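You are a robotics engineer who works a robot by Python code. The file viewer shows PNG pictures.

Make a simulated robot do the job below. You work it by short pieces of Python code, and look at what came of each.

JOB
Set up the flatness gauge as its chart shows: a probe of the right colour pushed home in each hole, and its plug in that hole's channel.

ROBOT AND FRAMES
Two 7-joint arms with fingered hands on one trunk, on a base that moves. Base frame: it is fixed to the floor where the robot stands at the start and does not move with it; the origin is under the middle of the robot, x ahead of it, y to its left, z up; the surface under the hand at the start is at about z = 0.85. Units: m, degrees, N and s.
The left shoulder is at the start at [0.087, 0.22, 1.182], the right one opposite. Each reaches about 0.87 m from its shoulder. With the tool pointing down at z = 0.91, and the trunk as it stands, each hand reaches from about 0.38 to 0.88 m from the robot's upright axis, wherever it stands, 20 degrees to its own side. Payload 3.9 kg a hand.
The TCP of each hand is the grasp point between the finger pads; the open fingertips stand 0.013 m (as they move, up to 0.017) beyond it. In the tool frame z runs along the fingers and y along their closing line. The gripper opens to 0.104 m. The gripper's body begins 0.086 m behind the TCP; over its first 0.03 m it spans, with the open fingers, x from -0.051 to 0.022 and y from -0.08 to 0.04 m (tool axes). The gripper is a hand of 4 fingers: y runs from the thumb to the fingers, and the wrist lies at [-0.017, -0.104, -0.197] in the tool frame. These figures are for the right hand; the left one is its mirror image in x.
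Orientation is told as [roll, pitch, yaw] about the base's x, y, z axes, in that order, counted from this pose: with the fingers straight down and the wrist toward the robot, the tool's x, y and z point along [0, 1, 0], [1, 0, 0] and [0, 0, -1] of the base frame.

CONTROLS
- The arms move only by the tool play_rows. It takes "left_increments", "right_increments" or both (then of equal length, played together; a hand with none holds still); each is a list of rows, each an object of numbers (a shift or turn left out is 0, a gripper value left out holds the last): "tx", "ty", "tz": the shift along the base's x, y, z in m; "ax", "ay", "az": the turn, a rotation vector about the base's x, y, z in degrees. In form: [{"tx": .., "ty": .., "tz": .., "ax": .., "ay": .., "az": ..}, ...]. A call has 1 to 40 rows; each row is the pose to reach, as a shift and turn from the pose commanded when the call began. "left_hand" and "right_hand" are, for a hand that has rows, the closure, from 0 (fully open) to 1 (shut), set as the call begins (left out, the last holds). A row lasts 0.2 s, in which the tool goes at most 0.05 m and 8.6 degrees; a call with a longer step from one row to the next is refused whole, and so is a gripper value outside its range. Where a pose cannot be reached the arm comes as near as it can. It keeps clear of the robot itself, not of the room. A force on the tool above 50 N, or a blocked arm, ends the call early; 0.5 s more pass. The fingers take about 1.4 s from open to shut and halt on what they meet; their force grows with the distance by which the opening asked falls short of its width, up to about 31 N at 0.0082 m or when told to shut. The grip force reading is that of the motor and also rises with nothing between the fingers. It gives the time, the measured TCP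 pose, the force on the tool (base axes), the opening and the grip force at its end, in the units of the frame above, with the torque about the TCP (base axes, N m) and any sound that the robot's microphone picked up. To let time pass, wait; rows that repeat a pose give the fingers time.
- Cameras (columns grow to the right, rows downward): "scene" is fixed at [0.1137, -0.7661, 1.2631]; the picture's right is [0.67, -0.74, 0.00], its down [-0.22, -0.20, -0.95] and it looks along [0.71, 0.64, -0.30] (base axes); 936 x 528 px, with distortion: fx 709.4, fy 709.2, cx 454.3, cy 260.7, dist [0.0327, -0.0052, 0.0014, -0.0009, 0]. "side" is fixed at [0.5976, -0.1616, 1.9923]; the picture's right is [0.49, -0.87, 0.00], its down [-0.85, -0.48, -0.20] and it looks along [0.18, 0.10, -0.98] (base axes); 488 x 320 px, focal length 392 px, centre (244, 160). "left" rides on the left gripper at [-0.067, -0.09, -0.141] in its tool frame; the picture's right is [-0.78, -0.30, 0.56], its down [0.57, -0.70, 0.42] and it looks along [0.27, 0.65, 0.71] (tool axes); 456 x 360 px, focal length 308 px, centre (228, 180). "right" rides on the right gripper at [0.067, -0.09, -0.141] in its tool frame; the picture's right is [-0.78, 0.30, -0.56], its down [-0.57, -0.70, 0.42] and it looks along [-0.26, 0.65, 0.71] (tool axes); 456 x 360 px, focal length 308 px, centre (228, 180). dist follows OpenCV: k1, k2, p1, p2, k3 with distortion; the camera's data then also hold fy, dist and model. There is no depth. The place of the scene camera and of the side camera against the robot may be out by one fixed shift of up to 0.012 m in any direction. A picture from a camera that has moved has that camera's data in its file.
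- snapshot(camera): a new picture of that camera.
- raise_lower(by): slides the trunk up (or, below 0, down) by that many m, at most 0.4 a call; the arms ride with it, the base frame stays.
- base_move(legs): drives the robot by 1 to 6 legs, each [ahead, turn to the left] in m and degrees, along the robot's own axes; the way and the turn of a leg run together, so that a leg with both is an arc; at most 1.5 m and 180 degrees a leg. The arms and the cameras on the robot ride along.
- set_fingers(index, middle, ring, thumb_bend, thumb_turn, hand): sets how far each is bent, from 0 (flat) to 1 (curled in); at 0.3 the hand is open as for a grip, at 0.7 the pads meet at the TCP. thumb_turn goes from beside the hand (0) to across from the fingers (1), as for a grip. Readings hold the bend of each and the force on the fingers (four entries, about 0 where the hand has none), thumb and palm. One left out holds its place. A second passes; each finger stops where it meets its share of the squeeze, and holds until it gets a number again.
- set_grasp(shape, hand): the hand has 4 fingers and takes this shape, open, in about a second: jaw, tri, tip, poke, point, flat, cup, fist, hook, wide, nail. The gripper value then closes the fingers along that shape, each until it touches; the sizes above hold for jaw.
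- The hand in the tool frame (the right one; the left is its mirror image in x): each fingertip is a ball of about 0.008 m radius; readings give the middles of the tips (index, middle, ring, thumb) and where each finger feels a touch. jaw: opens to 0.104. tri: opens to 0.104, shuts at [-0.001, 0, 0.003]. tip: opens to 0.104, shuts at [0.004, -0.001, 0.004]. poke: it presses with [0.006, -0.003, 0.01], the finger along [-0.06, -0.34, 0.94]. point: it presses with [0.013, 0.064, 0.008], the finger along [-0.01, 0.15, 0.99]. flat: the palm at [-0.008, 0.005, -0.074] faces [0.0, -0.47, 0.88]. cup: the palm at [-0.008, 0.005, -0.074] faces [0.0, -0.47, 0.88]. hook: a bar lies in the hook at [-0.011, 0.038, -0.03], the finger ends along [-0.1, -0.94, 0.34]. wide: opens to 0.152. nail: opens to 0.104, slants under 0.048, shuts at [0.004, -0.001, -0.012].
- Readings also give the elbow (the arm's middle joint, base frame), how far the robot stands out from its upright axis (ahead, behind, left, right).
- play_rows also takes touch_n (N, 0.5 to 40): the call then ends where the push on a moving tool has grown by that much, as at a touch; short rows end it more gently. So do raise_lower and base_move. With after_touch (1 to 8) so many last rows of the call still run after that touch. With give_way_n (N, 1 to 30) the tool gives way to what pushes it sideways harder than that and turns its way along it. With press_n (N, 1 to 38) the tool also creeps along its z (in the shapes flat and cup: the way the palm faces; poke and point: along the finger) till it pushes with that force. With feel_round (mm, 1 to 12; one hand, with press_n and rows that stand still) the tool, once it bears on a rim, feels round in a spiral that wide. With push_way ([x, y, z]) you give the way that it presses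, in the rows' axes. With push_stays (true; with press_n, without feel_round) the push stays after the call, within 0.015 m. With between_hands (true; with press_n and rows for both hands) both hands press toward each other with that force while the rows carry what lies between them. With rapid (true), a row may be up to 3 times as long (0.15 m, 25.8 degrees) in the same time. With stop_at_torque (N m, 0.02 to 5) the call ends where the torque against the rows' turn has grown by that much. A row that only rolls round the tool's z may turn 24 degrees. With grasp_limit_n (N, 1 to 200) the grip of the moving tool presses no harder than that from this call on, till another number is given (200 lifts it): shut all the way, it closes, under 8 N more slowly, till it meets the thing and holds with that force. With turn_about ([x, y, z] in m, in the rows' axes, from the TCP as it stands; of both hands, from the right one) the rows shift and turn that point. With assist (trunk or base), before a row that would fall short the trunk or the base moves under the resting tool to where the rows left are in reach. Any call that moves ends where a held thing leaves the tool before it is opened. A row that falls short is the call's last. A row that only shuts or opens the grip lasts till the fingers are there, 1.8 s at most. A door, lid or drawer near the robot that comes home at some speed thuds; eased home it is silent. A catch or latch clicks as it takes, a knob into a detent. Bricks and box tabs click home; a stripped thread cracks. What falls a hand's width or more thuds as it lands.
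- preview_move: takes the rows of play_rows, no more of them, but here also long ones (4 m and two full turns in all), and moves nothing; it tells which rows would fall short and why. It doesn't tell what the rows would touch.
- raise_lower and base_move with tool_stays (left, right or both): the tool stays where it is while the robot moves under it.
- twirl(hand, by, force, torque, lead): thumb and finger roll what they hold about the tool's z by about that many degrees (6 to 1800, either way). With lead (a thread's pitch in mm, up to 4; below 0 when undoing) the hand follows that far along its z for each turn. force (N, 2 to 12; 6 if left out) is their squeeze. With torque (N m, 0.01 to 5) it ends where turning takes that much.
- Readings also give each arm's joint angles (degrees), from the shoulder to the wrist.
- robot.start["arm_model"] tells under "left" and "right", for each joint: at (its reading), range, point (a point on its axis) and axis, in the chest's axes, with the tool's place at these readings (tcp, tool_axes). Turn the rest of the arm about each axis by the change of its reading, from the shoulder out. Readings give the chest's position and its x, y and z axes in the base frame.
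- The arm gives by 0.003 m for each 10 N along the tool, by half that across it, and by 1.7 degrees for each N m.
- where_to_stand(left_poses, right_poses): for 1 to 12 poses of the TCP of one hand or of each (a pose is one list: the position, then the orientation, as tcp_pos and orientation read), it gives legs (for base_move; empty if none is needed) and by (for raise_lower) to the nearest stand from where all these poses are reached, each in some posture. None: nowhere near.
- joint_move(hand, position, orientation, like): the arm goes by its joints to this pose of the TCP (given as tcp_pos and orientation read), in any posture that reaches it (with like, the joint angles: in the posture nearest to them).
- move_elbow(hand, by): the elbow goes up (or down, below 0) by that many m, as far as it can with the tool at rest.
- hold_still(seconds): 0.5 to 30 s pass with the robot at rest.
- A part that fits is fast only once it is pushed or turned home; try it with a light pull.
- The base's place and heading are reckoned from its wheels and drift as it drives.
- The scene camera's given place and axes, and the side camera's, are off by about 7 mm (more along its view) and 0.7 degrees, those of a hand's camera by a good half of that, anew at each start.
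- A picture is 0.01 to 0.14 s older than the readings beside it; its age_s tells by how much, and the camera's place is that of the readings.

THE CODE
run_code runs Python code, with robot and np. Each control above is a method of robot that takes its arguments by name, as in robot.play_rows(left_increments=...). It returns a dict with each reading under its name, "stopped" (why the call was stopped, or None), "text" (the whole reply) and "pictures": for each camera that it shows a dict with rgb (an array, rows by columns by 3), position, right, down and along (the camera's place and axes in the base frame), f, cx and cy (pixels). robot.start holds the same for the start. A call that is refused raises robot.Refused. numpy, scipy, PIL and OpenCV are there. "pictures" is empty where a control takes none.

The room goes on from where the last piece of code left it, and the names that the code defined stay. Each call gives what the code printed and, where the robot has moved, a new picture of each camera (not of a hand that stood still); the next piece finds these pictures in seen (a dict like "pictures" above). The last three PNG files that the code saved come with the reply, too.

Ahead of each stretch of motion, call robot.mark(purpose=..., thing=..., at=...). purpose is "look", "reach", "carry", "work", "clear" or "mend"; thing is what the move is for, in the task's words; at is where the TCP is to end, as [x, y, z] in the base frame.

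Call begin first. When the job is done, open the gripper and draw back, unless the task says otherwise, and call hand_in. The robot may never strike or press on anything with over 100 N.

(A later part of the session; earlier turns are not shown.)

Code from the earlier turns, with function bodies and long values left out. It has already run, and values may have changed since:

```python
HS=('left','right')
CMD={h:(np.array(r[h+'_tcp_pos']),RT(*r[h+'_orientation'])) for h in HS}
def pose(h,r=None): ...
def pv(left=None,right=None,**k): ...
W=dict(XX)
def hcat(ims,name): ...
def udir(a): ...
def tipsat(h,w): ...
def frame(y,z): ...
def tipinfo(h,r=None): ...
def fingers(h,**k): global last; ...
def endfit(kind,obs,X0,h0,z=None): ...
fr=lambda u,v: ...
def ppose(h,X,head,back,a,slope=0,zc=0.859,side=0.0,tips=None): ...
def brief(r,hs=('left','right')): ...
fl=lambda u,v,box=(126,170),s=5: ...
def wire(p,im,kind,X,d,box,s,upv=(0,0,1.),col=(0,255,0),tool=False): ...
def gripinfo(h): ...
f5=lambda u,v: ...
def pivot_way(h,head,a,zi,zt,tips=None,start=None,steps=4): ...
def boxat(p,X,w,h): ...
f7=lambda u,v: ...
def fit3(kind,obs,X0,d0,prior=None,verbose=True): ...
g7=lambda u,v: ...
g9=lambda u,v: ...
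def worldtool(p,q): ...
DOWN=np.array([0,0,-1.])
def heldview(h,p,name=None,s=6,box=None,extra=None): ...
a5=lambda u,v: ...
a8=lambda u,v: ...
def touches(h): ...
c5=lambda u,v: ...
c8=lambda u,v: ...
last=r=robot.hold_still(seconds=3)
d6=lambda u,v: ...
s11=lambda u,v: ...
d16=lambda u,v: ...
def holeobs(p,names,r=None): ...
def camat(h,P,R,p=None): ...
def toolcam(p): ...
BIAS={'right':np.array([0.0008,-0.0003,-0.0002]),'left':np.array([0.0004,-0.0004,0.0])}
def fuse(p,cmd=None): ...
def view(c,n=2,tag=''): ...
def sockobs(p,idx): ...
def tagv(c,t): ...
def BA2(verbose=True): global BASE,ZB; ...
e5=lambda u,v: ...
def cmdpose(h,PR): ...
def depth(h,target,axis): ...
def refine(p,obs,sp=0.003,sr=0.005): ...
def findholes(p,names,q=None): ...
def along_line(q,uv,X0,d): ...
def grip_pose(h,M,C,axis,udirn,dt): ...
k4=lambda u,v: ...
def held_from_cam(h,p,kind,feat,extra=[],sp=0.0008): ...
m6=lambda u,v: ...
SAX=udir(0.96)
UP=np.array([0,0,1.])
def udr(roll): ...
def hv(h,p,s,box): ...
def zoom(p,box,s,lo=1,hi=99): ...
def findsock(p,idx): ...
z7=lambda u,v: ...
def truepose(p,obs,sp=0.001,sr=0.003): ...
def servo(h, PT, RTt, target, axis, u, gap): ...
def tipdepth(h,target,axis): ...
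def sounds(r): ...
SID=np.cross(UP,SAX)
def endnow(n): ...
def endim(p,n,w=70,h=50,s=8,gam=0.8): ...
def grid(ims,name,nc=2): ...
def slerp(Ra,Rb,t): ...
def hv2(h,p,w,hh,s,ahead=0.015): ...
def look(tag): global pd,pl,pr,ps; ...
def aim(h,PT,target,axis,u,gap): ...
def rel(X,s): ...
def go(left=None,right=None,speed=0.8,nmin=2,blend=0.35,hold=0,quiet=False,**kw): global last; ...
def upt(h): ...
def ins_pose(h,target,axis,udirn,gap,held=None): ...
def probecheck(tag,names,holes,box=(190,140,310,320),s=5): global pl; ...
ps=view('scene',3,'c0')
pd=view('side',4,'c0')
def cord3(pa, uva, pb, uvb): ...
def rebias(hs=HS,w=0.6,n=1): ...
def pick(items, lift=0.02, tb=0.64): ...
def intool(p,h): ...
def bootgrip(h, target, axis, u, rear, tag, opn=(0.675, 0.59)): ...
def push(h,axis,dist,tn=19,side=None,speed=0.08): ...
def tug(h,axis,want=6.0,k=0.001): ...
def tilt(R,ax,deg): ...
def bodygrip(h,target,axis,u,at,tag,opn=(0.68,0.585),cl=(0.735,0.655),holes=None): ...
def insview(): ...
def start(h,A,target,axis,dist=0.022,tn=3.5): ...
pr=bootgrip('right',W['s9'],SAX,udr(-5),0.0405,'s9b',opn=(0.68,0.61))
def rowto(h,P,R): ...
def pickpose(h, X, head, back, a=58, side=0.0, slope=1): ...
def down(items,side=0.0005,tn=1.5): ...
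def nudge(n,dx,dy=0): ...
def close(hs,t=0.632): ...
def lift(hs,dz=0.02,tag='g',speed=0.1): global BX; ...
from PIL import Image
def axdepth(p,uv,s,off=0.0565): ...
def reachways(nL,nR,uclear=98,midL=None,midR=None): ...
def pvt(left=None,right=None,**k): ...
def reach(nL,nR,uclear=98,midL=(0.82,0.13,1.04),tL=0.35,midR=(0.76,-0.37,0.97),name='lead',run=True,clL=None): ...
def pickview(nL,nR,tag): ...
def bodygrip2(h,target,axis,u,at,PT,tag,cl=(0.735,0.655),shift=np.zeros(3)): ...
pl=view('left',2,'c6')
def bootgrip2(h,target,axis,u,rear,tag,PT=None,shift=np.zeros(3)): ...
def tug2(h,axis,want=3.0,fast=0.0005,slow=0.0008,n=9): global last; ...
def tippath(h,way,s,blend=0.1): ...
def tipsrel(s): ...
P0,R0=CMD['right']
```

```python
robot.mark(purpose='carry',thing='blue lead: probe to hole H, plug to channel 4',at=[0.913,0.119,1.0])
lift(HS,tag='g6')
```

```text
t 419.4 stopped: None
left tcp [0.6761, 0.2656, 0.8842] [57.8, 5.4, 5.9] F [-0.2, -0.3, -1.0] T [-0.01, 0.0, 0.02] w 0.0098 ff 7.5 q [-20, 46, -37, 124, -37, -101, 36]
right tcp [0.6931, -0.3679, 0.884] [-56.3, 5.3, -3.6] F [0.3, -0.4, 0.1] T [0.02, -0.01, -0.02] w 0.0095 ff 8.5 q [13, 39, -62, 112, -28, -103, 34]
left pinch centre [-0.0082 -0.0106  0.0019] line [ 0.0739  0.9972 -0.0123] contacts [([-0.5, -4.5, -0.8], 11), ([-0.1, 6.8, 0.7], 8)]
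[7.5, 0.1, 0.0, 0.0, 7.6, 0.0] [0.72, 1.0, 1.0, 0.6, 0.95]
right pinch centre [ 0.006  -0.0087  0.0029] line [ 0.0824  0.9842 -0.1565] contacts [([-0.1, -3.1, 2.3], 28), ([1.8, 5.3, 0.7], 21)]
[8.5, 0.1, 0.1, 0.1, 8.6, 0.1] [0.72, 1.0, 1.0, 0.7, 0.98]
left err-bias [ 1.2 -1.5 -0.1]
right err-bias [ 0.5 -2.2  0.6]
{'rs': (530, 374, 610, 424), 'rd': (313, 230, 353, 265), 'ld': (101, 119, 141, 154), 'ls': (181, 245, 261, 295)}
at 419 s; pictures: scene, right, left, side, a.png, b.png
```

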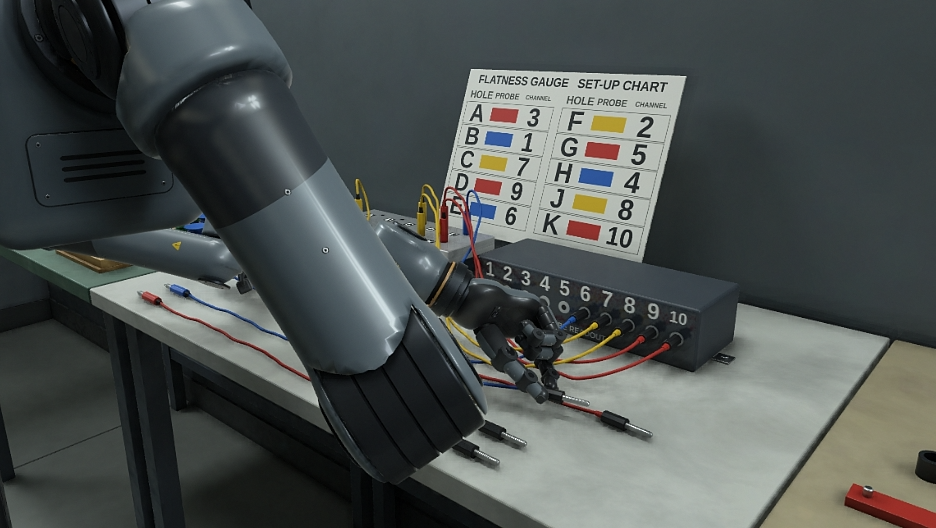

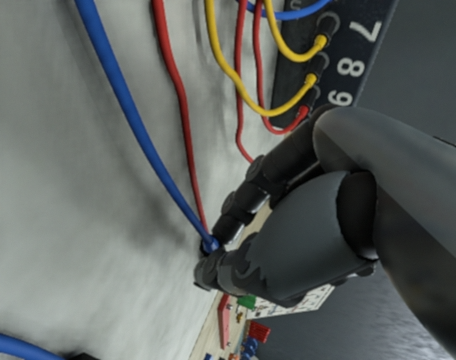

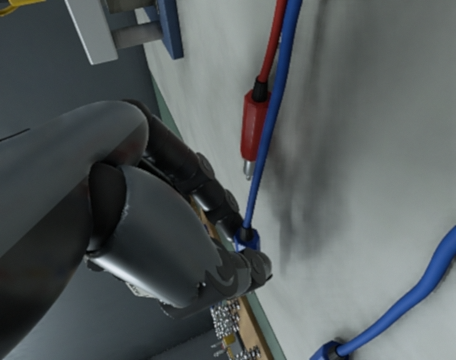

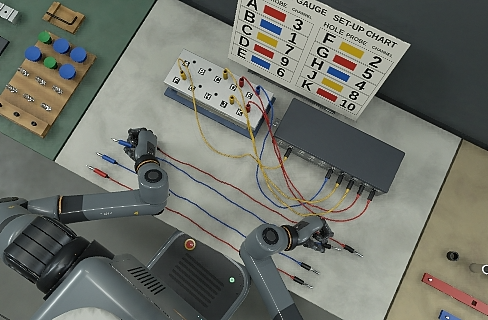

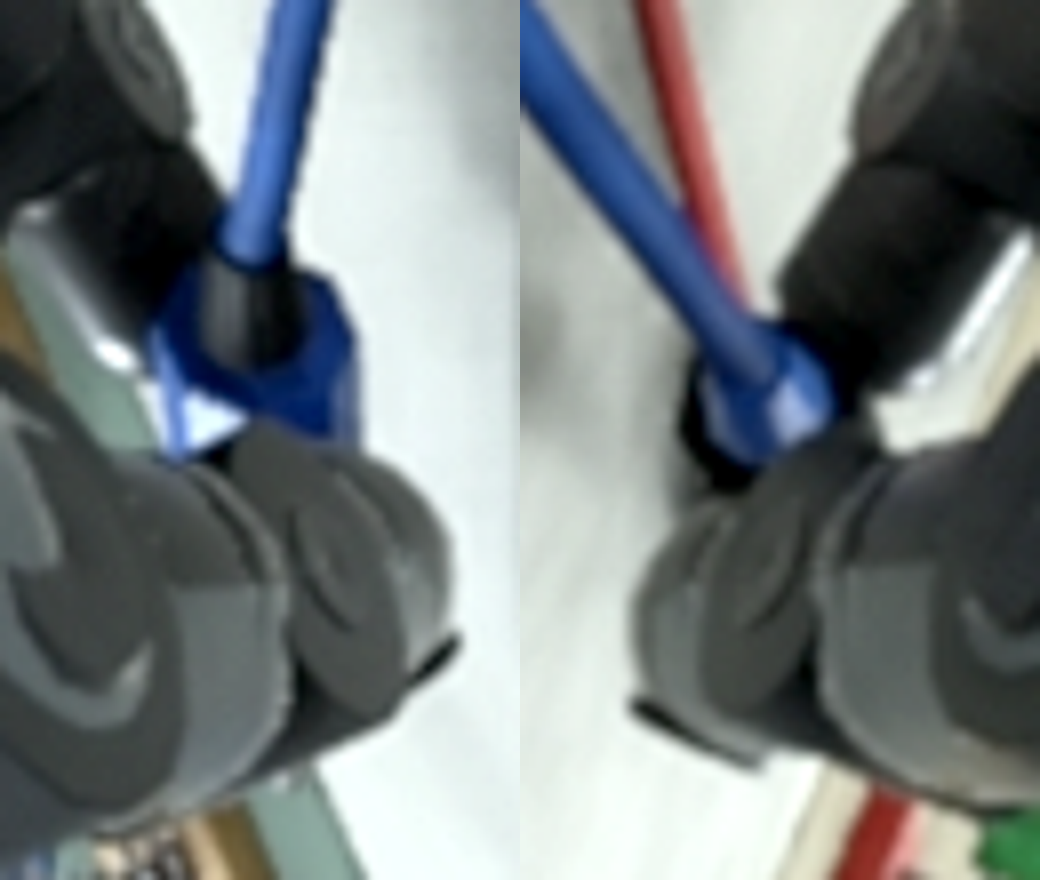

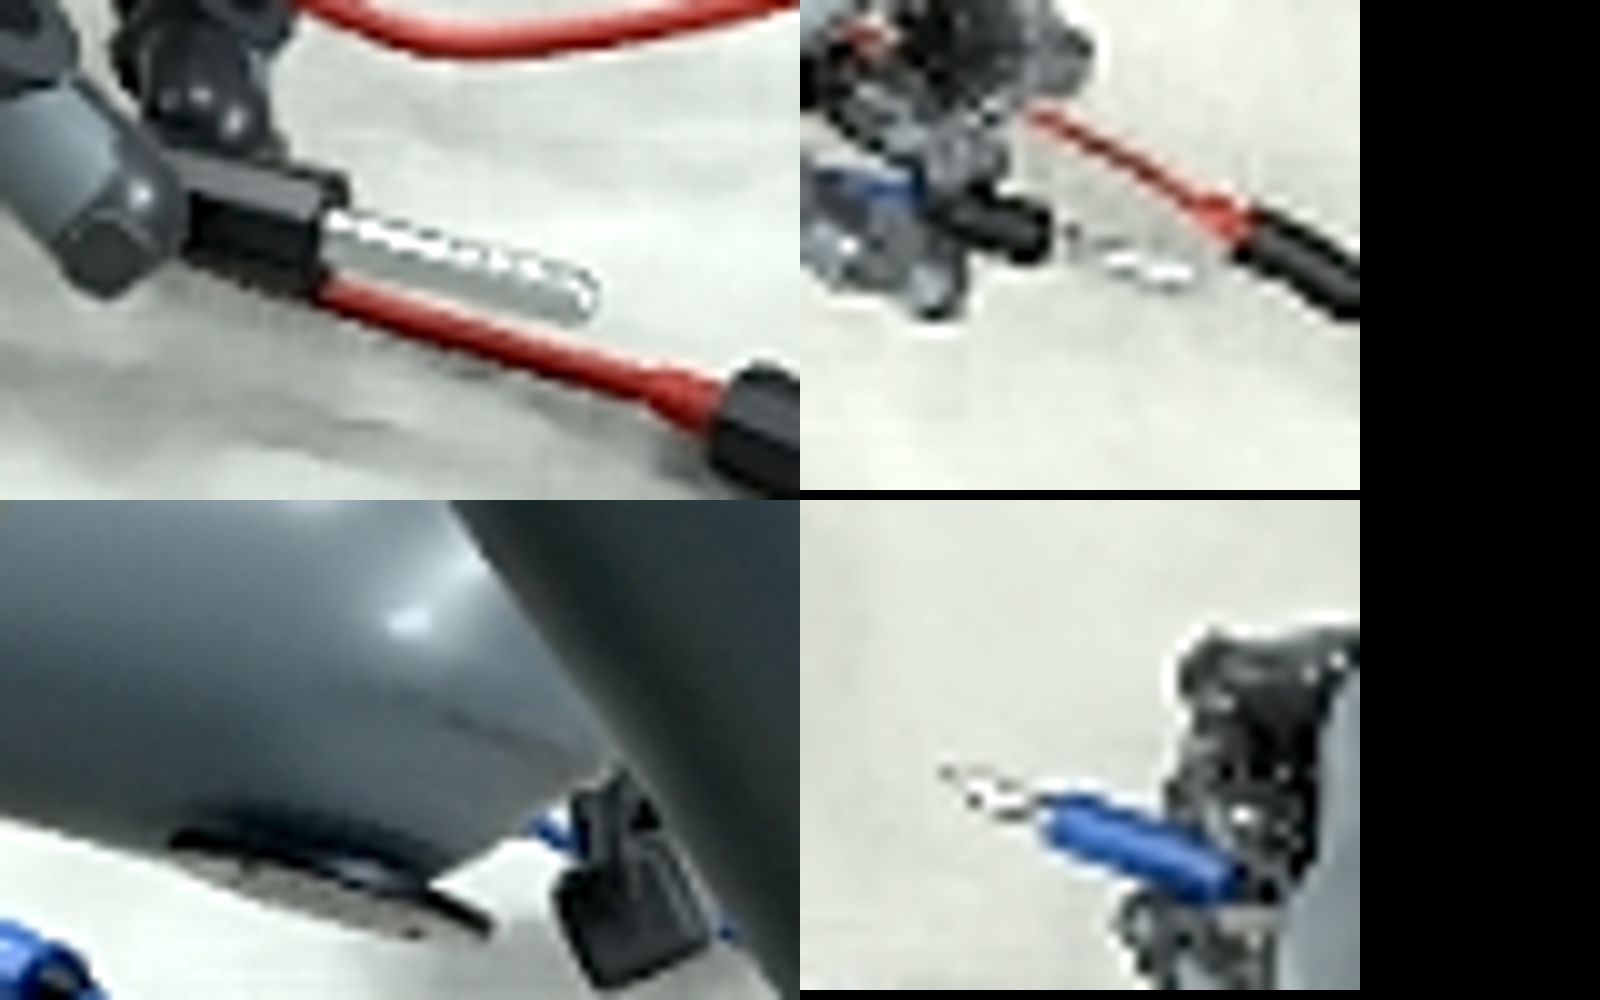

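```python
held_from_cam('left',pl,'probe',[('rear',(246.5,237.5),1.0),('boot',(246.3,226),1.2),('tip',(251.3,292.3),2.5)],extra=[(intool(pd,'left'),'front',(118.7,141.7),1.5),(intool(pd,'left'),'tip',(111.1,138.3),1.5),(intool(pd,'left'),'rear',(131.6,146.1),2)],sp=0.0015)
held_from_cam('right',pr,'plug',[('rear',(211,246),1.0),('boot',(207.3,239.4),1.0)],extra=[(intool(ps,'right'),'front',(563.2,398),2.0),(intool(ps,'right'),'tip',(589,403.8),2.0),(intool(pd,'right'),'front',(330.5,247),1.5),(intool(pd,'right'),'tip',(341,249.9),1.5)],sp=0.0015)
insview()
fingers('left',index=0.74,thumb_bend=0.64); gripinfo('left')
uL=udir(98); uR=udr(-5)
TL=cmdpose('left',ins_pose('left',W['H'],DOWN,uL,0.011)); TR=cmdpose('right',ins_pose('right',W['s4'],SAX,uR,0.009))
RL0,RR0=CMD['left'][1],CMD['right'][1]
wl=[(np.array([0.69,0.25,0.965]),slerp(RL0,TL[1],0.08)),(np.array([0.77,0.17,1.04]),slerp(RL0,TL[1],0.55)),(np.array([0.85,0.12,1.055]),slerp(RL0,TL[1],0.97)),(TL[0]+UP*0.035-np.array([0.012,0,0]),TL[1]),TL]
wr=[(np.array([0.69,-0.355,0.955]),slerp(RR0,TR[1],0.1)),(np.array([0.73,-0.29,1.0]),slerp(RR0,TR[1],0.6)),(np.array([0.785,-0.222,0.975]),TR[1]),(TR[0]-SAX*0.01+UP*0.012,TR[1]),TR]
print(TL[0],TR[0]); print(pvt(left=wl,right=wr,speed=0.65))
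Image.fromarray(pd['rgb'][40:280,140:420]).resize((1120,960),Image.LANCZOS).save('c.png')
```

```text
probe [-0.0032 -0.0099  0.0118] [ 0.5151 -0.0477  0.8558] [ 0.3 -0.1 -0.3  0.2 -0.1  0.2  0.5 -0.1  0.   0.1  0.2 -0.  -0.2 -0.3  0.1]
pinch along -11.0 off [ 0.7 -0.5 -0.5] tilt 59.0
plug [ 0.0047 -0.0063  0.0096] [-0.5789  0.2671  0.7704] [-0.3 -0.5  0.5  0.5  0.1 -0.4 -0.2 -0.5  0.2  0.4 -0.1  0.5 -0.9 -0.  -0.7]
pinch along -6.5 off [-2.4 -0.  -1.8] tilt 53.1
left w 0.0088 ff 12.6 bend [0.72, 1.0, 1.0, 0.7, 0.99] F [-0.2, -0.5, -0.3] stopped None
left index [0.6782 0.2625 0.8801] thumb [0.6555 0.2666 0.8816] tool [-0.0071  0.0031 -0.0008] [-0.0041 -0.0191  0.0049] forces [12.7, 0.1, 0.0, 0.0, 12.8, 0.0] {'left_touch': [[-0.0072, -0.0003, 0.0012], None, None, [-0.0059, -0.0138, 0.0036]]}
left pinch centre [-0.0056 -0.008   0.002 ] line [-0.1298  0.9604 -0.2466] contacts [([-0.1, -3.4, 2.0], 18), ([-1.8, 5.3, -1.3], 11)]
[0.915  0.1186 1.0012] [ 0.8148 -0.2151  0.8988]
(21, 'every row is in reach')
at 420 s; pictures: scene, side, a.png, b.png, c.png
```

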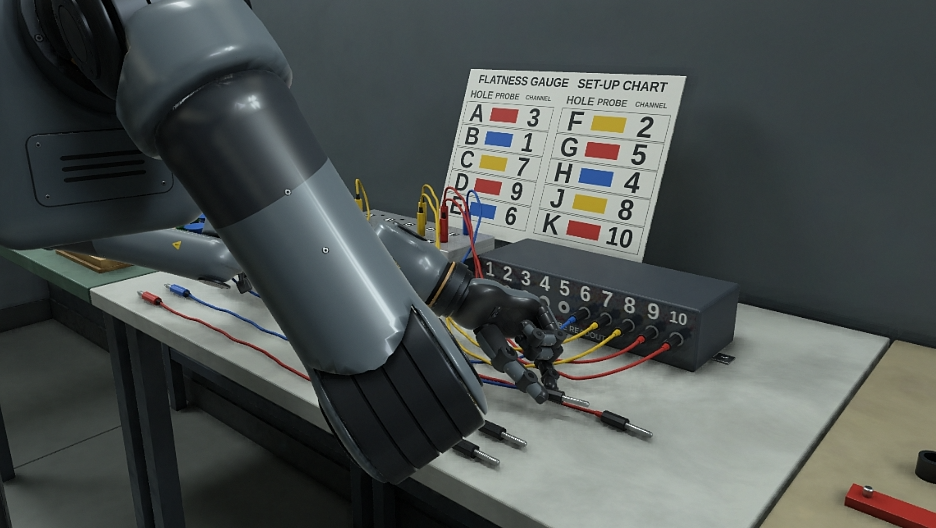

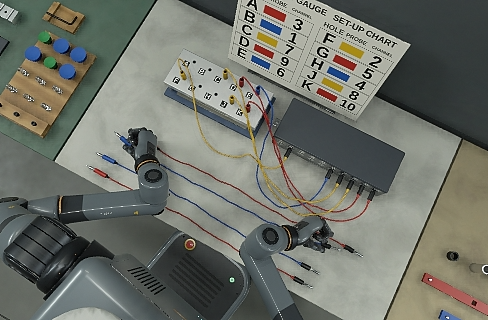

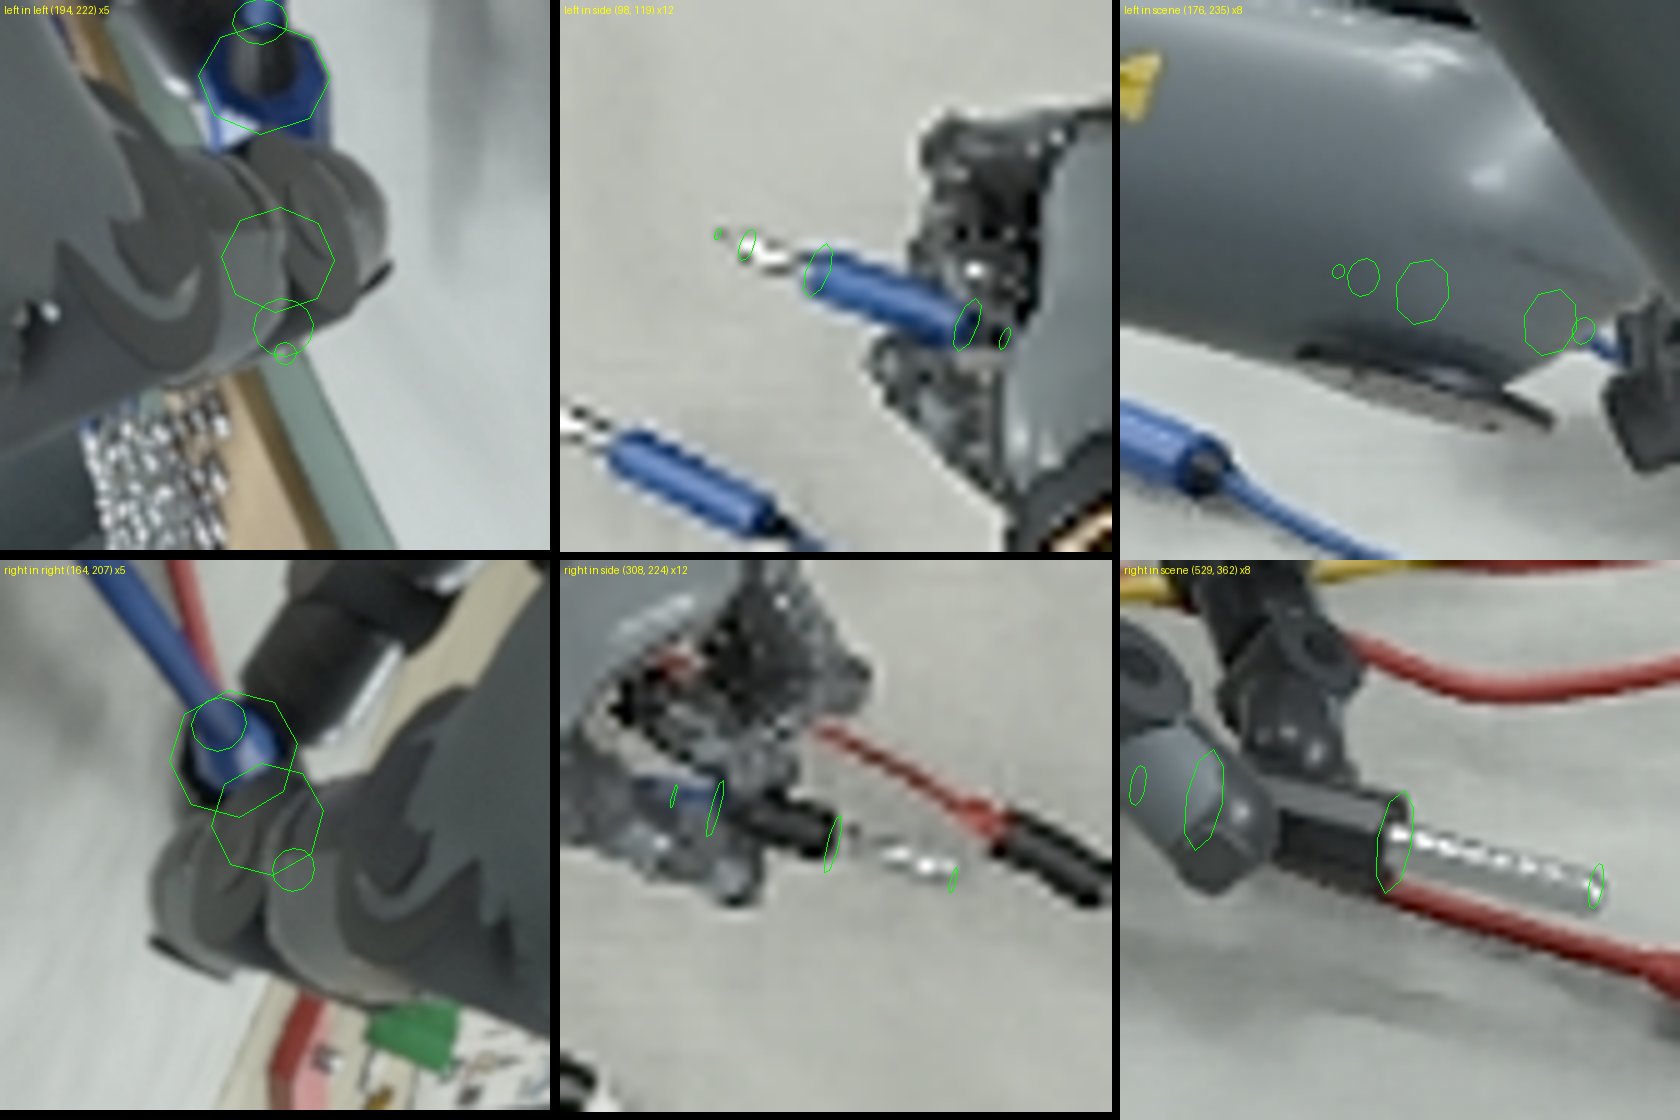

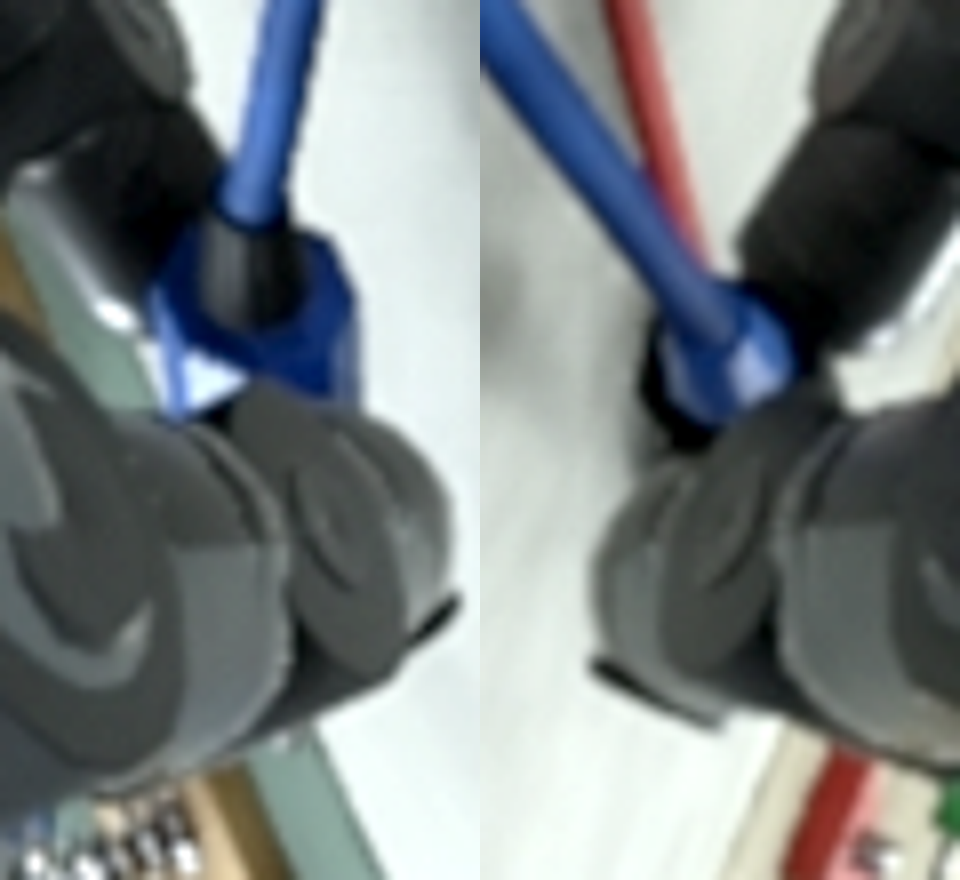

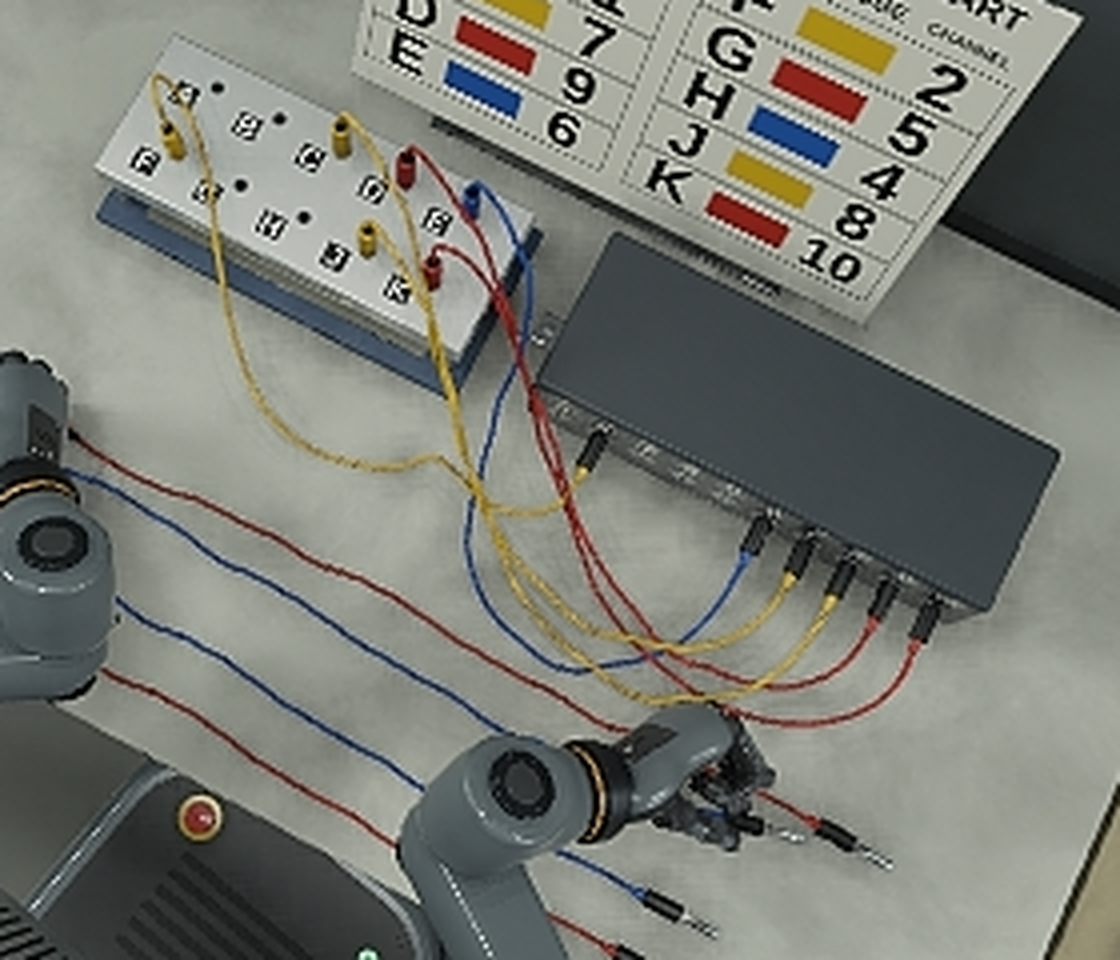

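```python
look('g6b'); hcat([zoom(pl,(205,195,275,305),8),zoom(pd,(105,119,145,154),20)],'a.png')
```

```text
at 420 s; pictures: a.png
```

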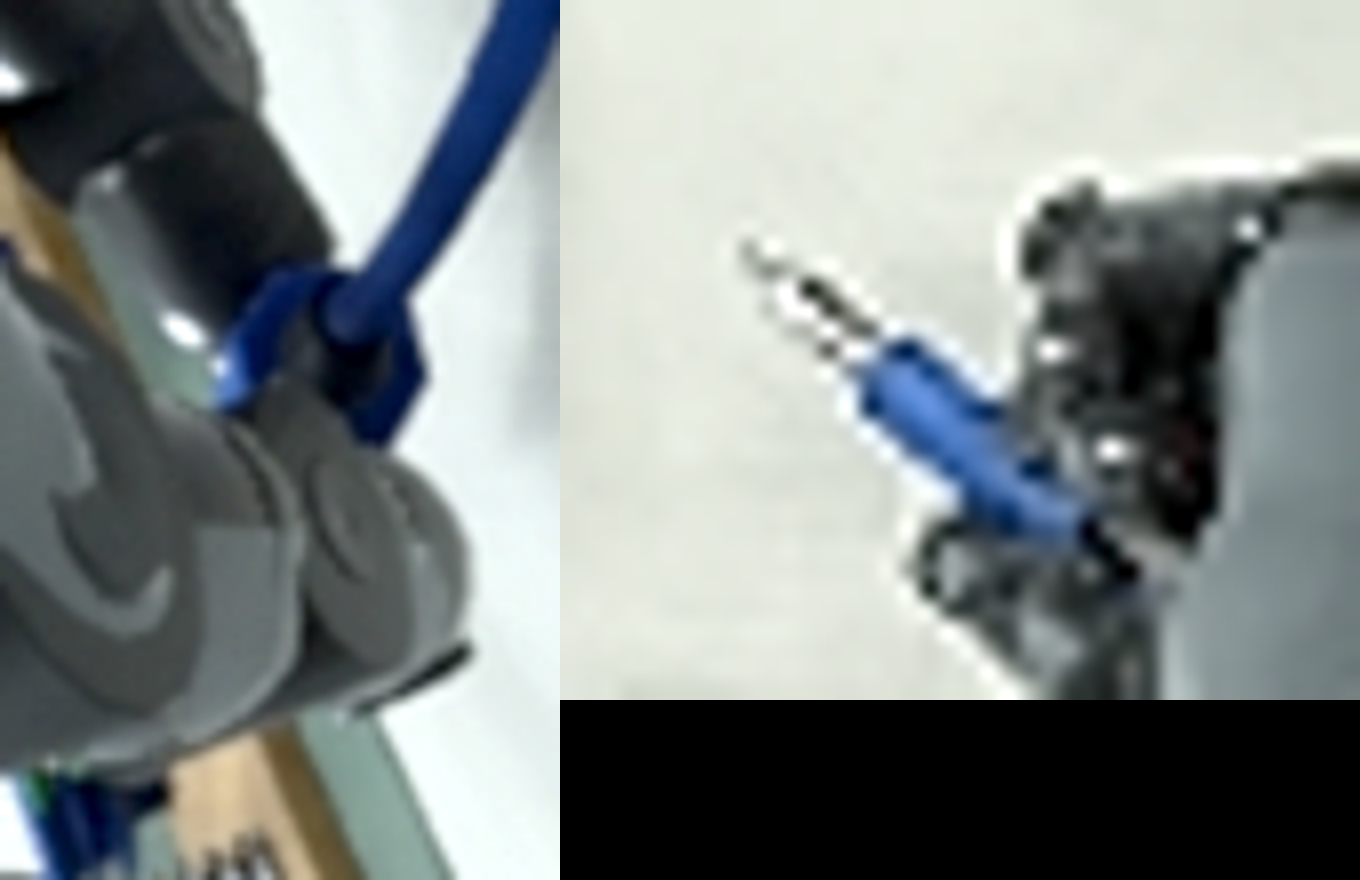

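```python
held_from_cam('left',pl,'probe',[('rear',(245.6,240.6),1.0),('boot',(249.4,234),1.0)],extra=[(intool(pd,'left'),'front',(121.1,137.6),1.2),(intool(pd,'left'),'tip',(113.9,131),1.2),(intool(pd,'left'),'rear',(130.75,145.75),2)],sp=0.0015)
hcat([hv2('left',pl,110,110,6,0.025),hv2('left',pd,40,40,16)],'a.png')
TL=cmdpose('left',ins_pose('left',W['H'],DOWN,uL,0.011))
wl=[(np.array([0.69,0.25,0.965]),slerp(RL0,TL[1],0.08)),(np.array([0.77,0.17,1.04]),slerp(RL0,TL[1],0.55)),(np.array([0.85,0.12,1.055]),slerp(RL0,TL[1],0.97)),(TL[0]+UP*0.035-np.array([0.012,0,0]),TL[1]),TL]
print(TL[0]); pv(left=wl,right=wr,speed=0.65)
```

```text
probe [ 0.0003 -0.0039  0.0107] [0.6067 0.2718 0.747 ] [ 0.  -0.2  0.   0.2 -0.2 -0.3 -0.1  0.4  0.2  0.1 -0.1 -0.2  0.2]
pinch along -11.2 off [ 0.8 -0.4 -0.5] tilt 50.9
[0.9122 0.1156 0.9994]
rows 22
every row is in reach
left fingertips at the last pose, as now bent (base frame): [[0.921, 0.107, 0.999], [0.914, 0.156, 1.032], [0.907, 0.174, 1.025], [0.897, 0.104, 0.999]]
right fingertips at the last pose, as now bent (base frame): [[0.826, -0.212, 0.892], [0.791, -0.208, 0.941], [0.798, -0.211, 0.96], [0.824, -0.236, 0.894]]
at 420 s; pictures: scene, side, a.png
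```

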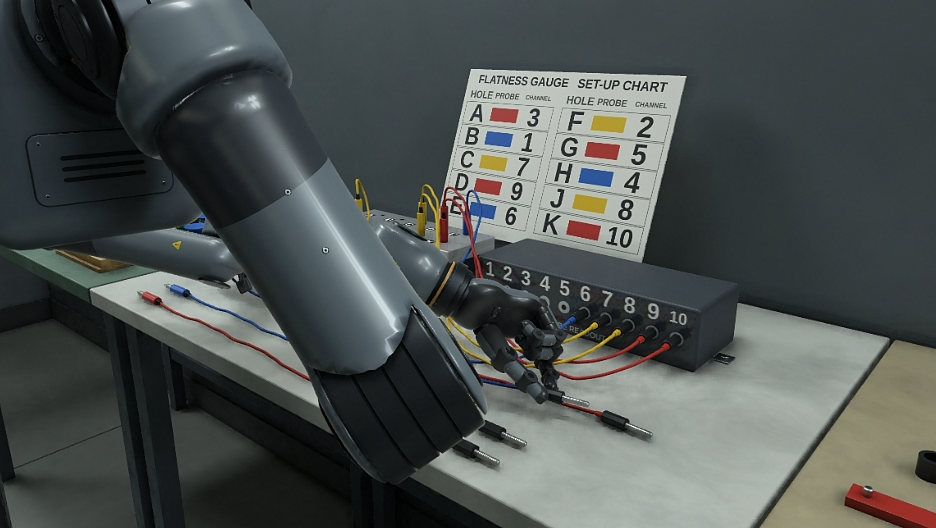

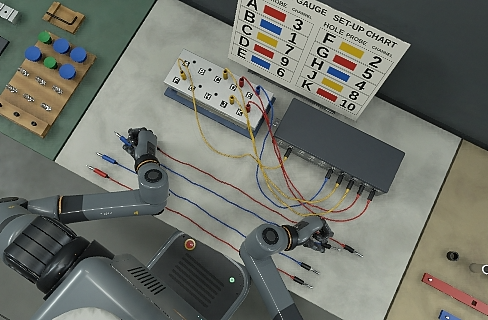

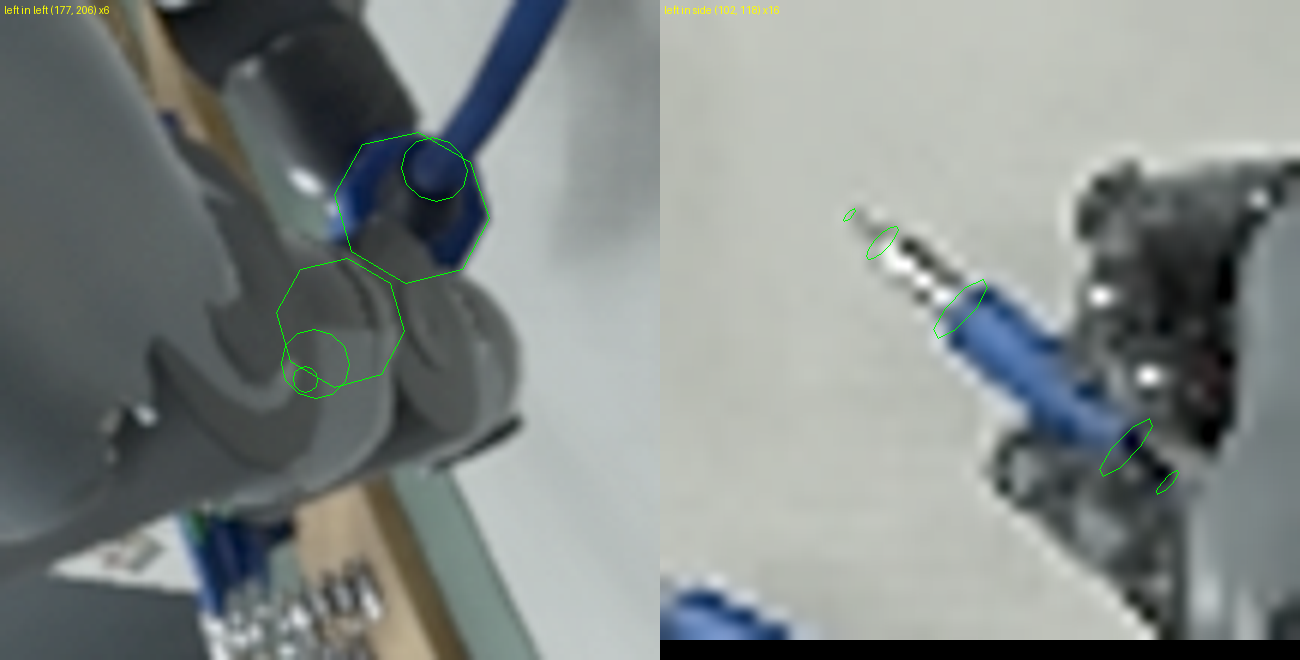

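```python
robot.mark(purpose='carry',thing='blue lead: probe to hole H, plug to channel 4',at=[float(x) for x in TL[0]])
go(left=wl,right=wr,speed=0.65); gripinfo('left'); gripinfo('right'); rebias(w=0.5); look('H1'); insview(); print(last['right_elbow'])
```

```text
t 425.6 stopped: None
left tcp [0.9149, 0.1119, 0.9962] [-39.6, 15.5, 5.8] F [0.7, 0.2, 0.4] T [-0.03, 0.04, 0.0] w 0.0087 ff 12.7 q [12, 24, 10, 109, 46, -86, 43]
right tcp [0.8283, -0.215, 0.9] [-53.0, 6.4, 75.3] F [0.4, 0.2, -0.7] T [0.0, 0.02, 0.02] w 0.0092 ff 8.6 q [27, 51, -66, 113, -5, -34, -10]
left pinch centre [-0.0056 -0.008   0.002 ] line [-0.1298  0.9604 -0.2466] contacts [([-0.2, -2.7, 2.3], 28), ([-1.9, 5.6, -0.8], 13)]
right pinch centre [ 0.0061 -0.009   0.0022] line [ 0.0915  0.973  -0.2121] contacts [([0.5, -5.4, 1.5], 11), ([2.0, 5.3, -0.4], 17)]
left err-bias [-0.8  0.1  1.1]
right err-bias [0.2 0.  1.4]
[0.4264, -0.51, 1.0926]
at 426 s; pictures: scene, right, left, side, a.png, b.png
```

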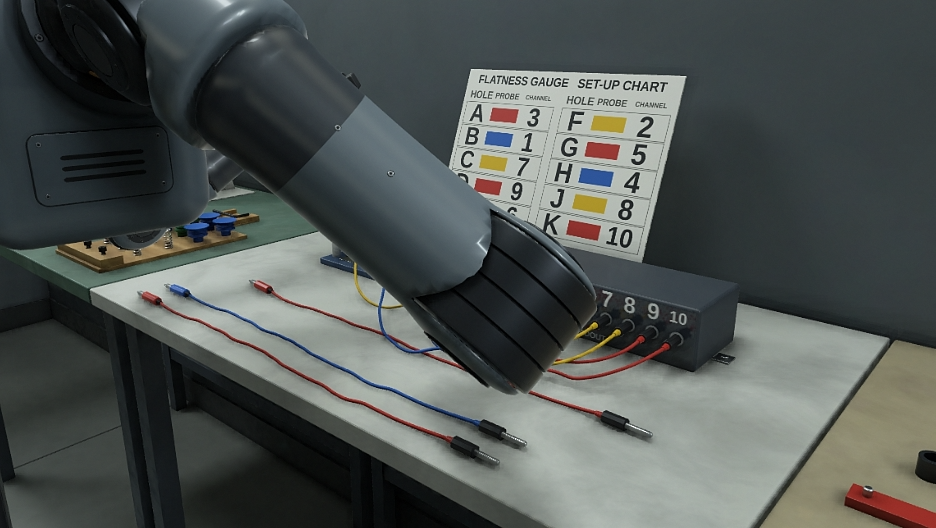

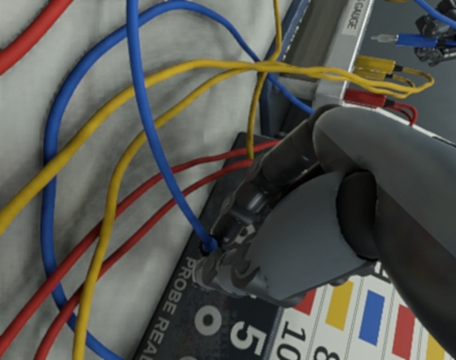

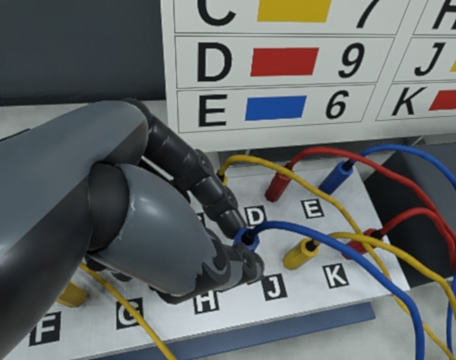

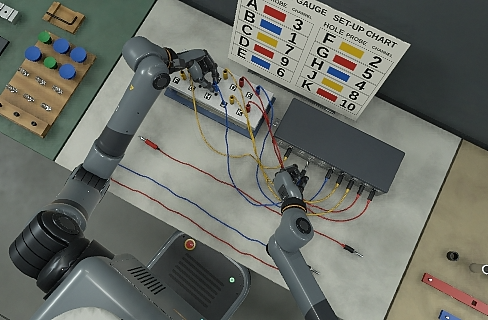

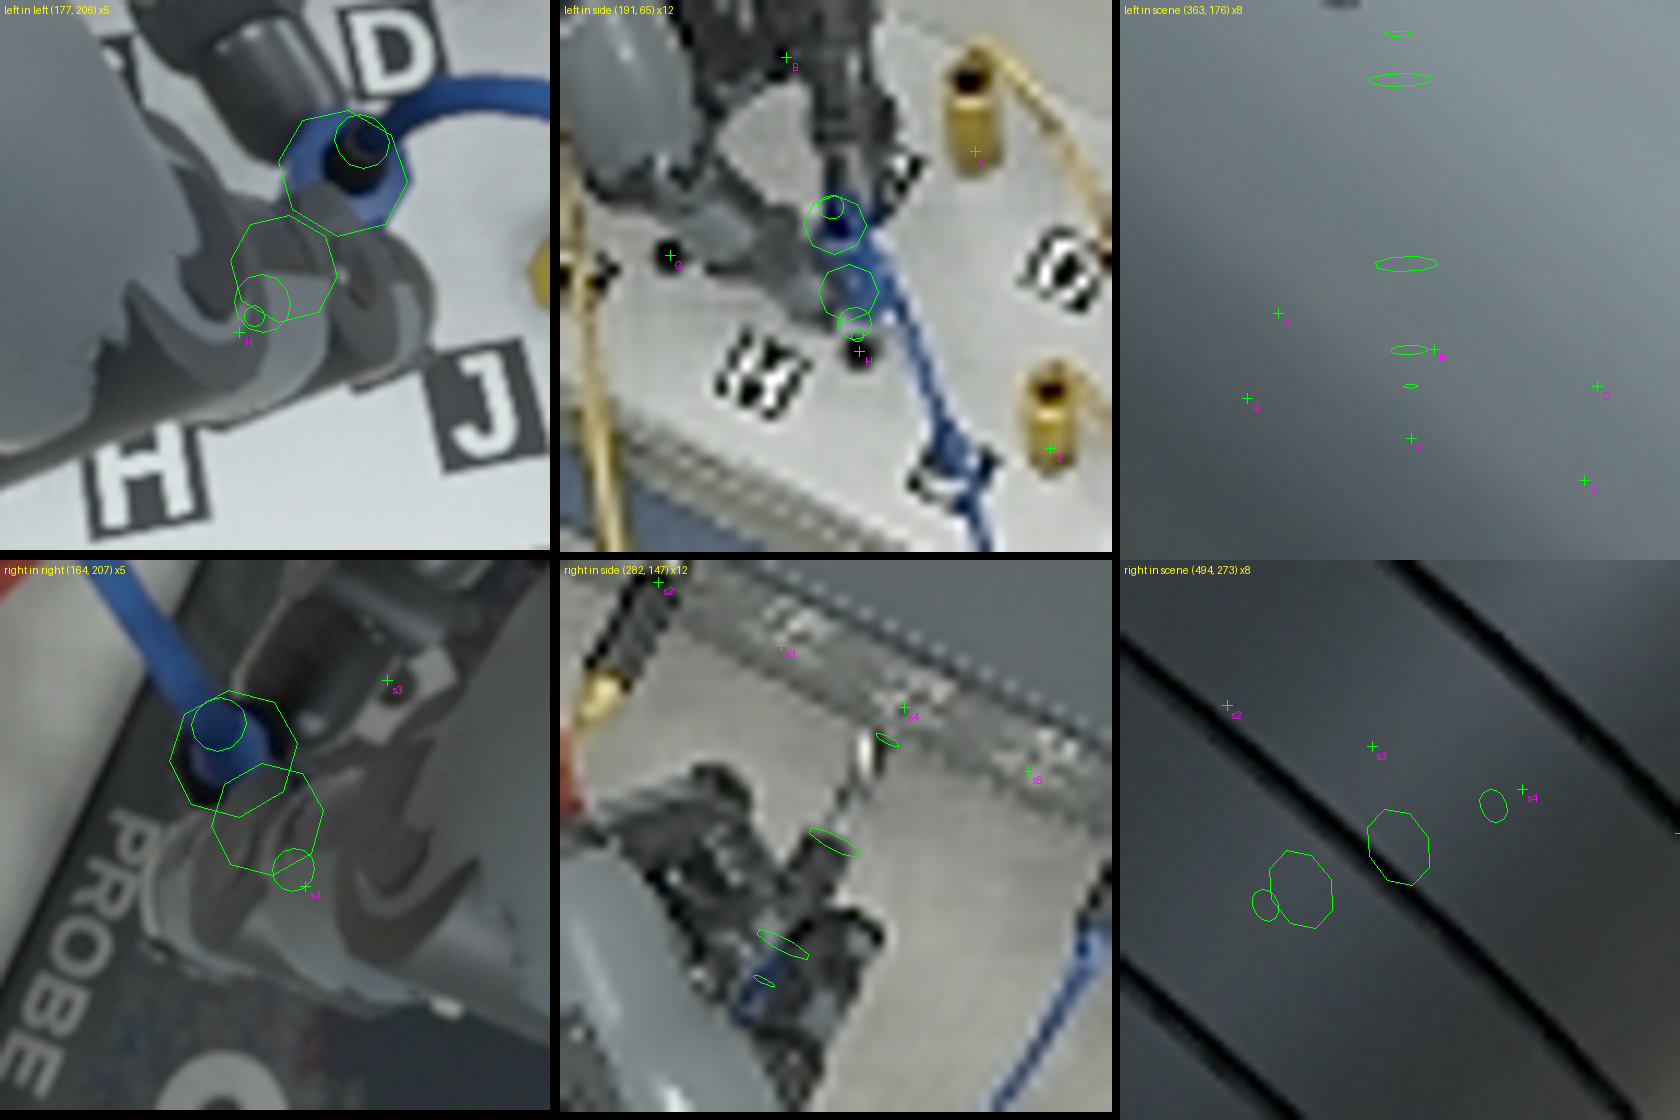

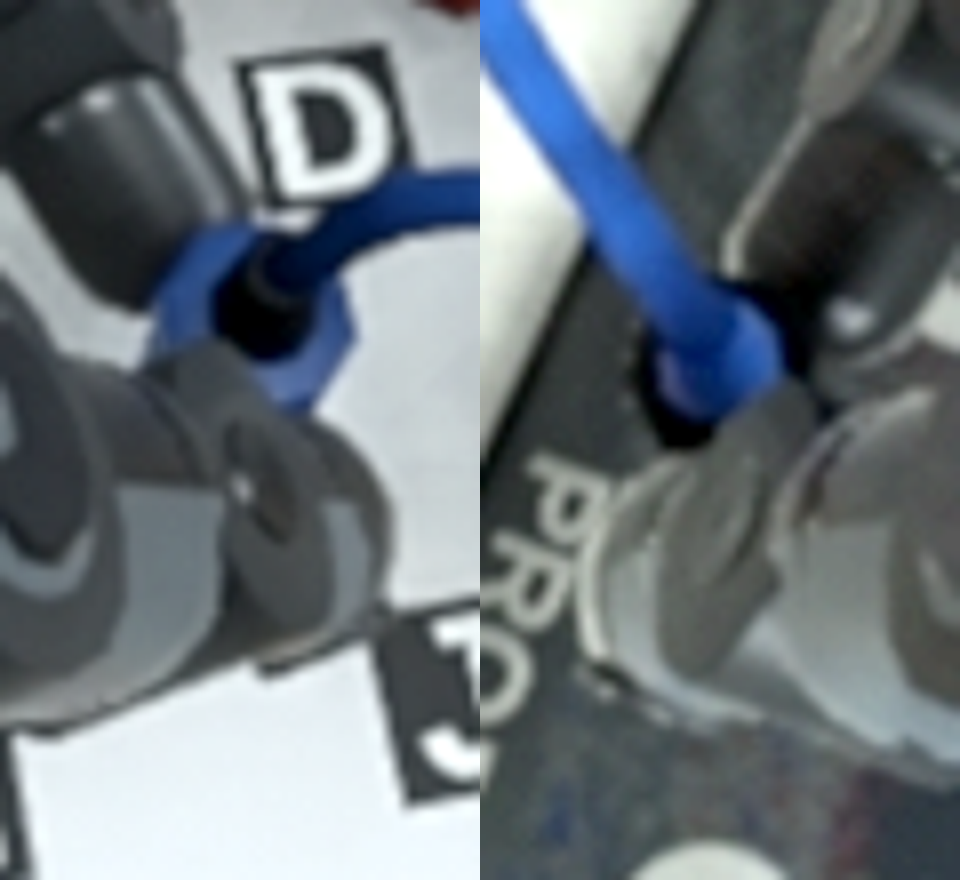

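```python
robot.mark(purpose='look',thing='blue probe over hole H and plug before channel 4',at=[float(x) for x in pose('right')[0]])
last=robot.move_elbow(hand='right',by=0.19); brief(last,('right',)); print(last['right_elbow']); gripinfo('right')
rebias(w=0.8); look('H2'); insview()
zoom(pr,(340,10,456,80),10).save('c.png')
```

```text
t 427.6 stopped: None
right tcp [0.8297, -0.2145, 0.8983] [-52.9, 6.2, 75.1] F [0.0, 0.0, -0.1] T [0.03, -0.02, -0.01] w 0.0088 ff 7.7 q [85, 52, -128, 108, -33, -36, 67]
[0.5674, -0.4829, 1.2843]
right pinch centre [ 0.0061 -0.009   0.0022] line [ 0.0915  0.973  -0.2121] contacts [([-0.3, -4.1, 2.6], 20), ([1.9, 5.5, 0.6], 23)]
left err-bias [-0.5 -0.4  0.5]
right err-bias [ 1.5  0.5 -1. ]
at 428 s; pictures: scene, side, a.png, b.png, c.png
```

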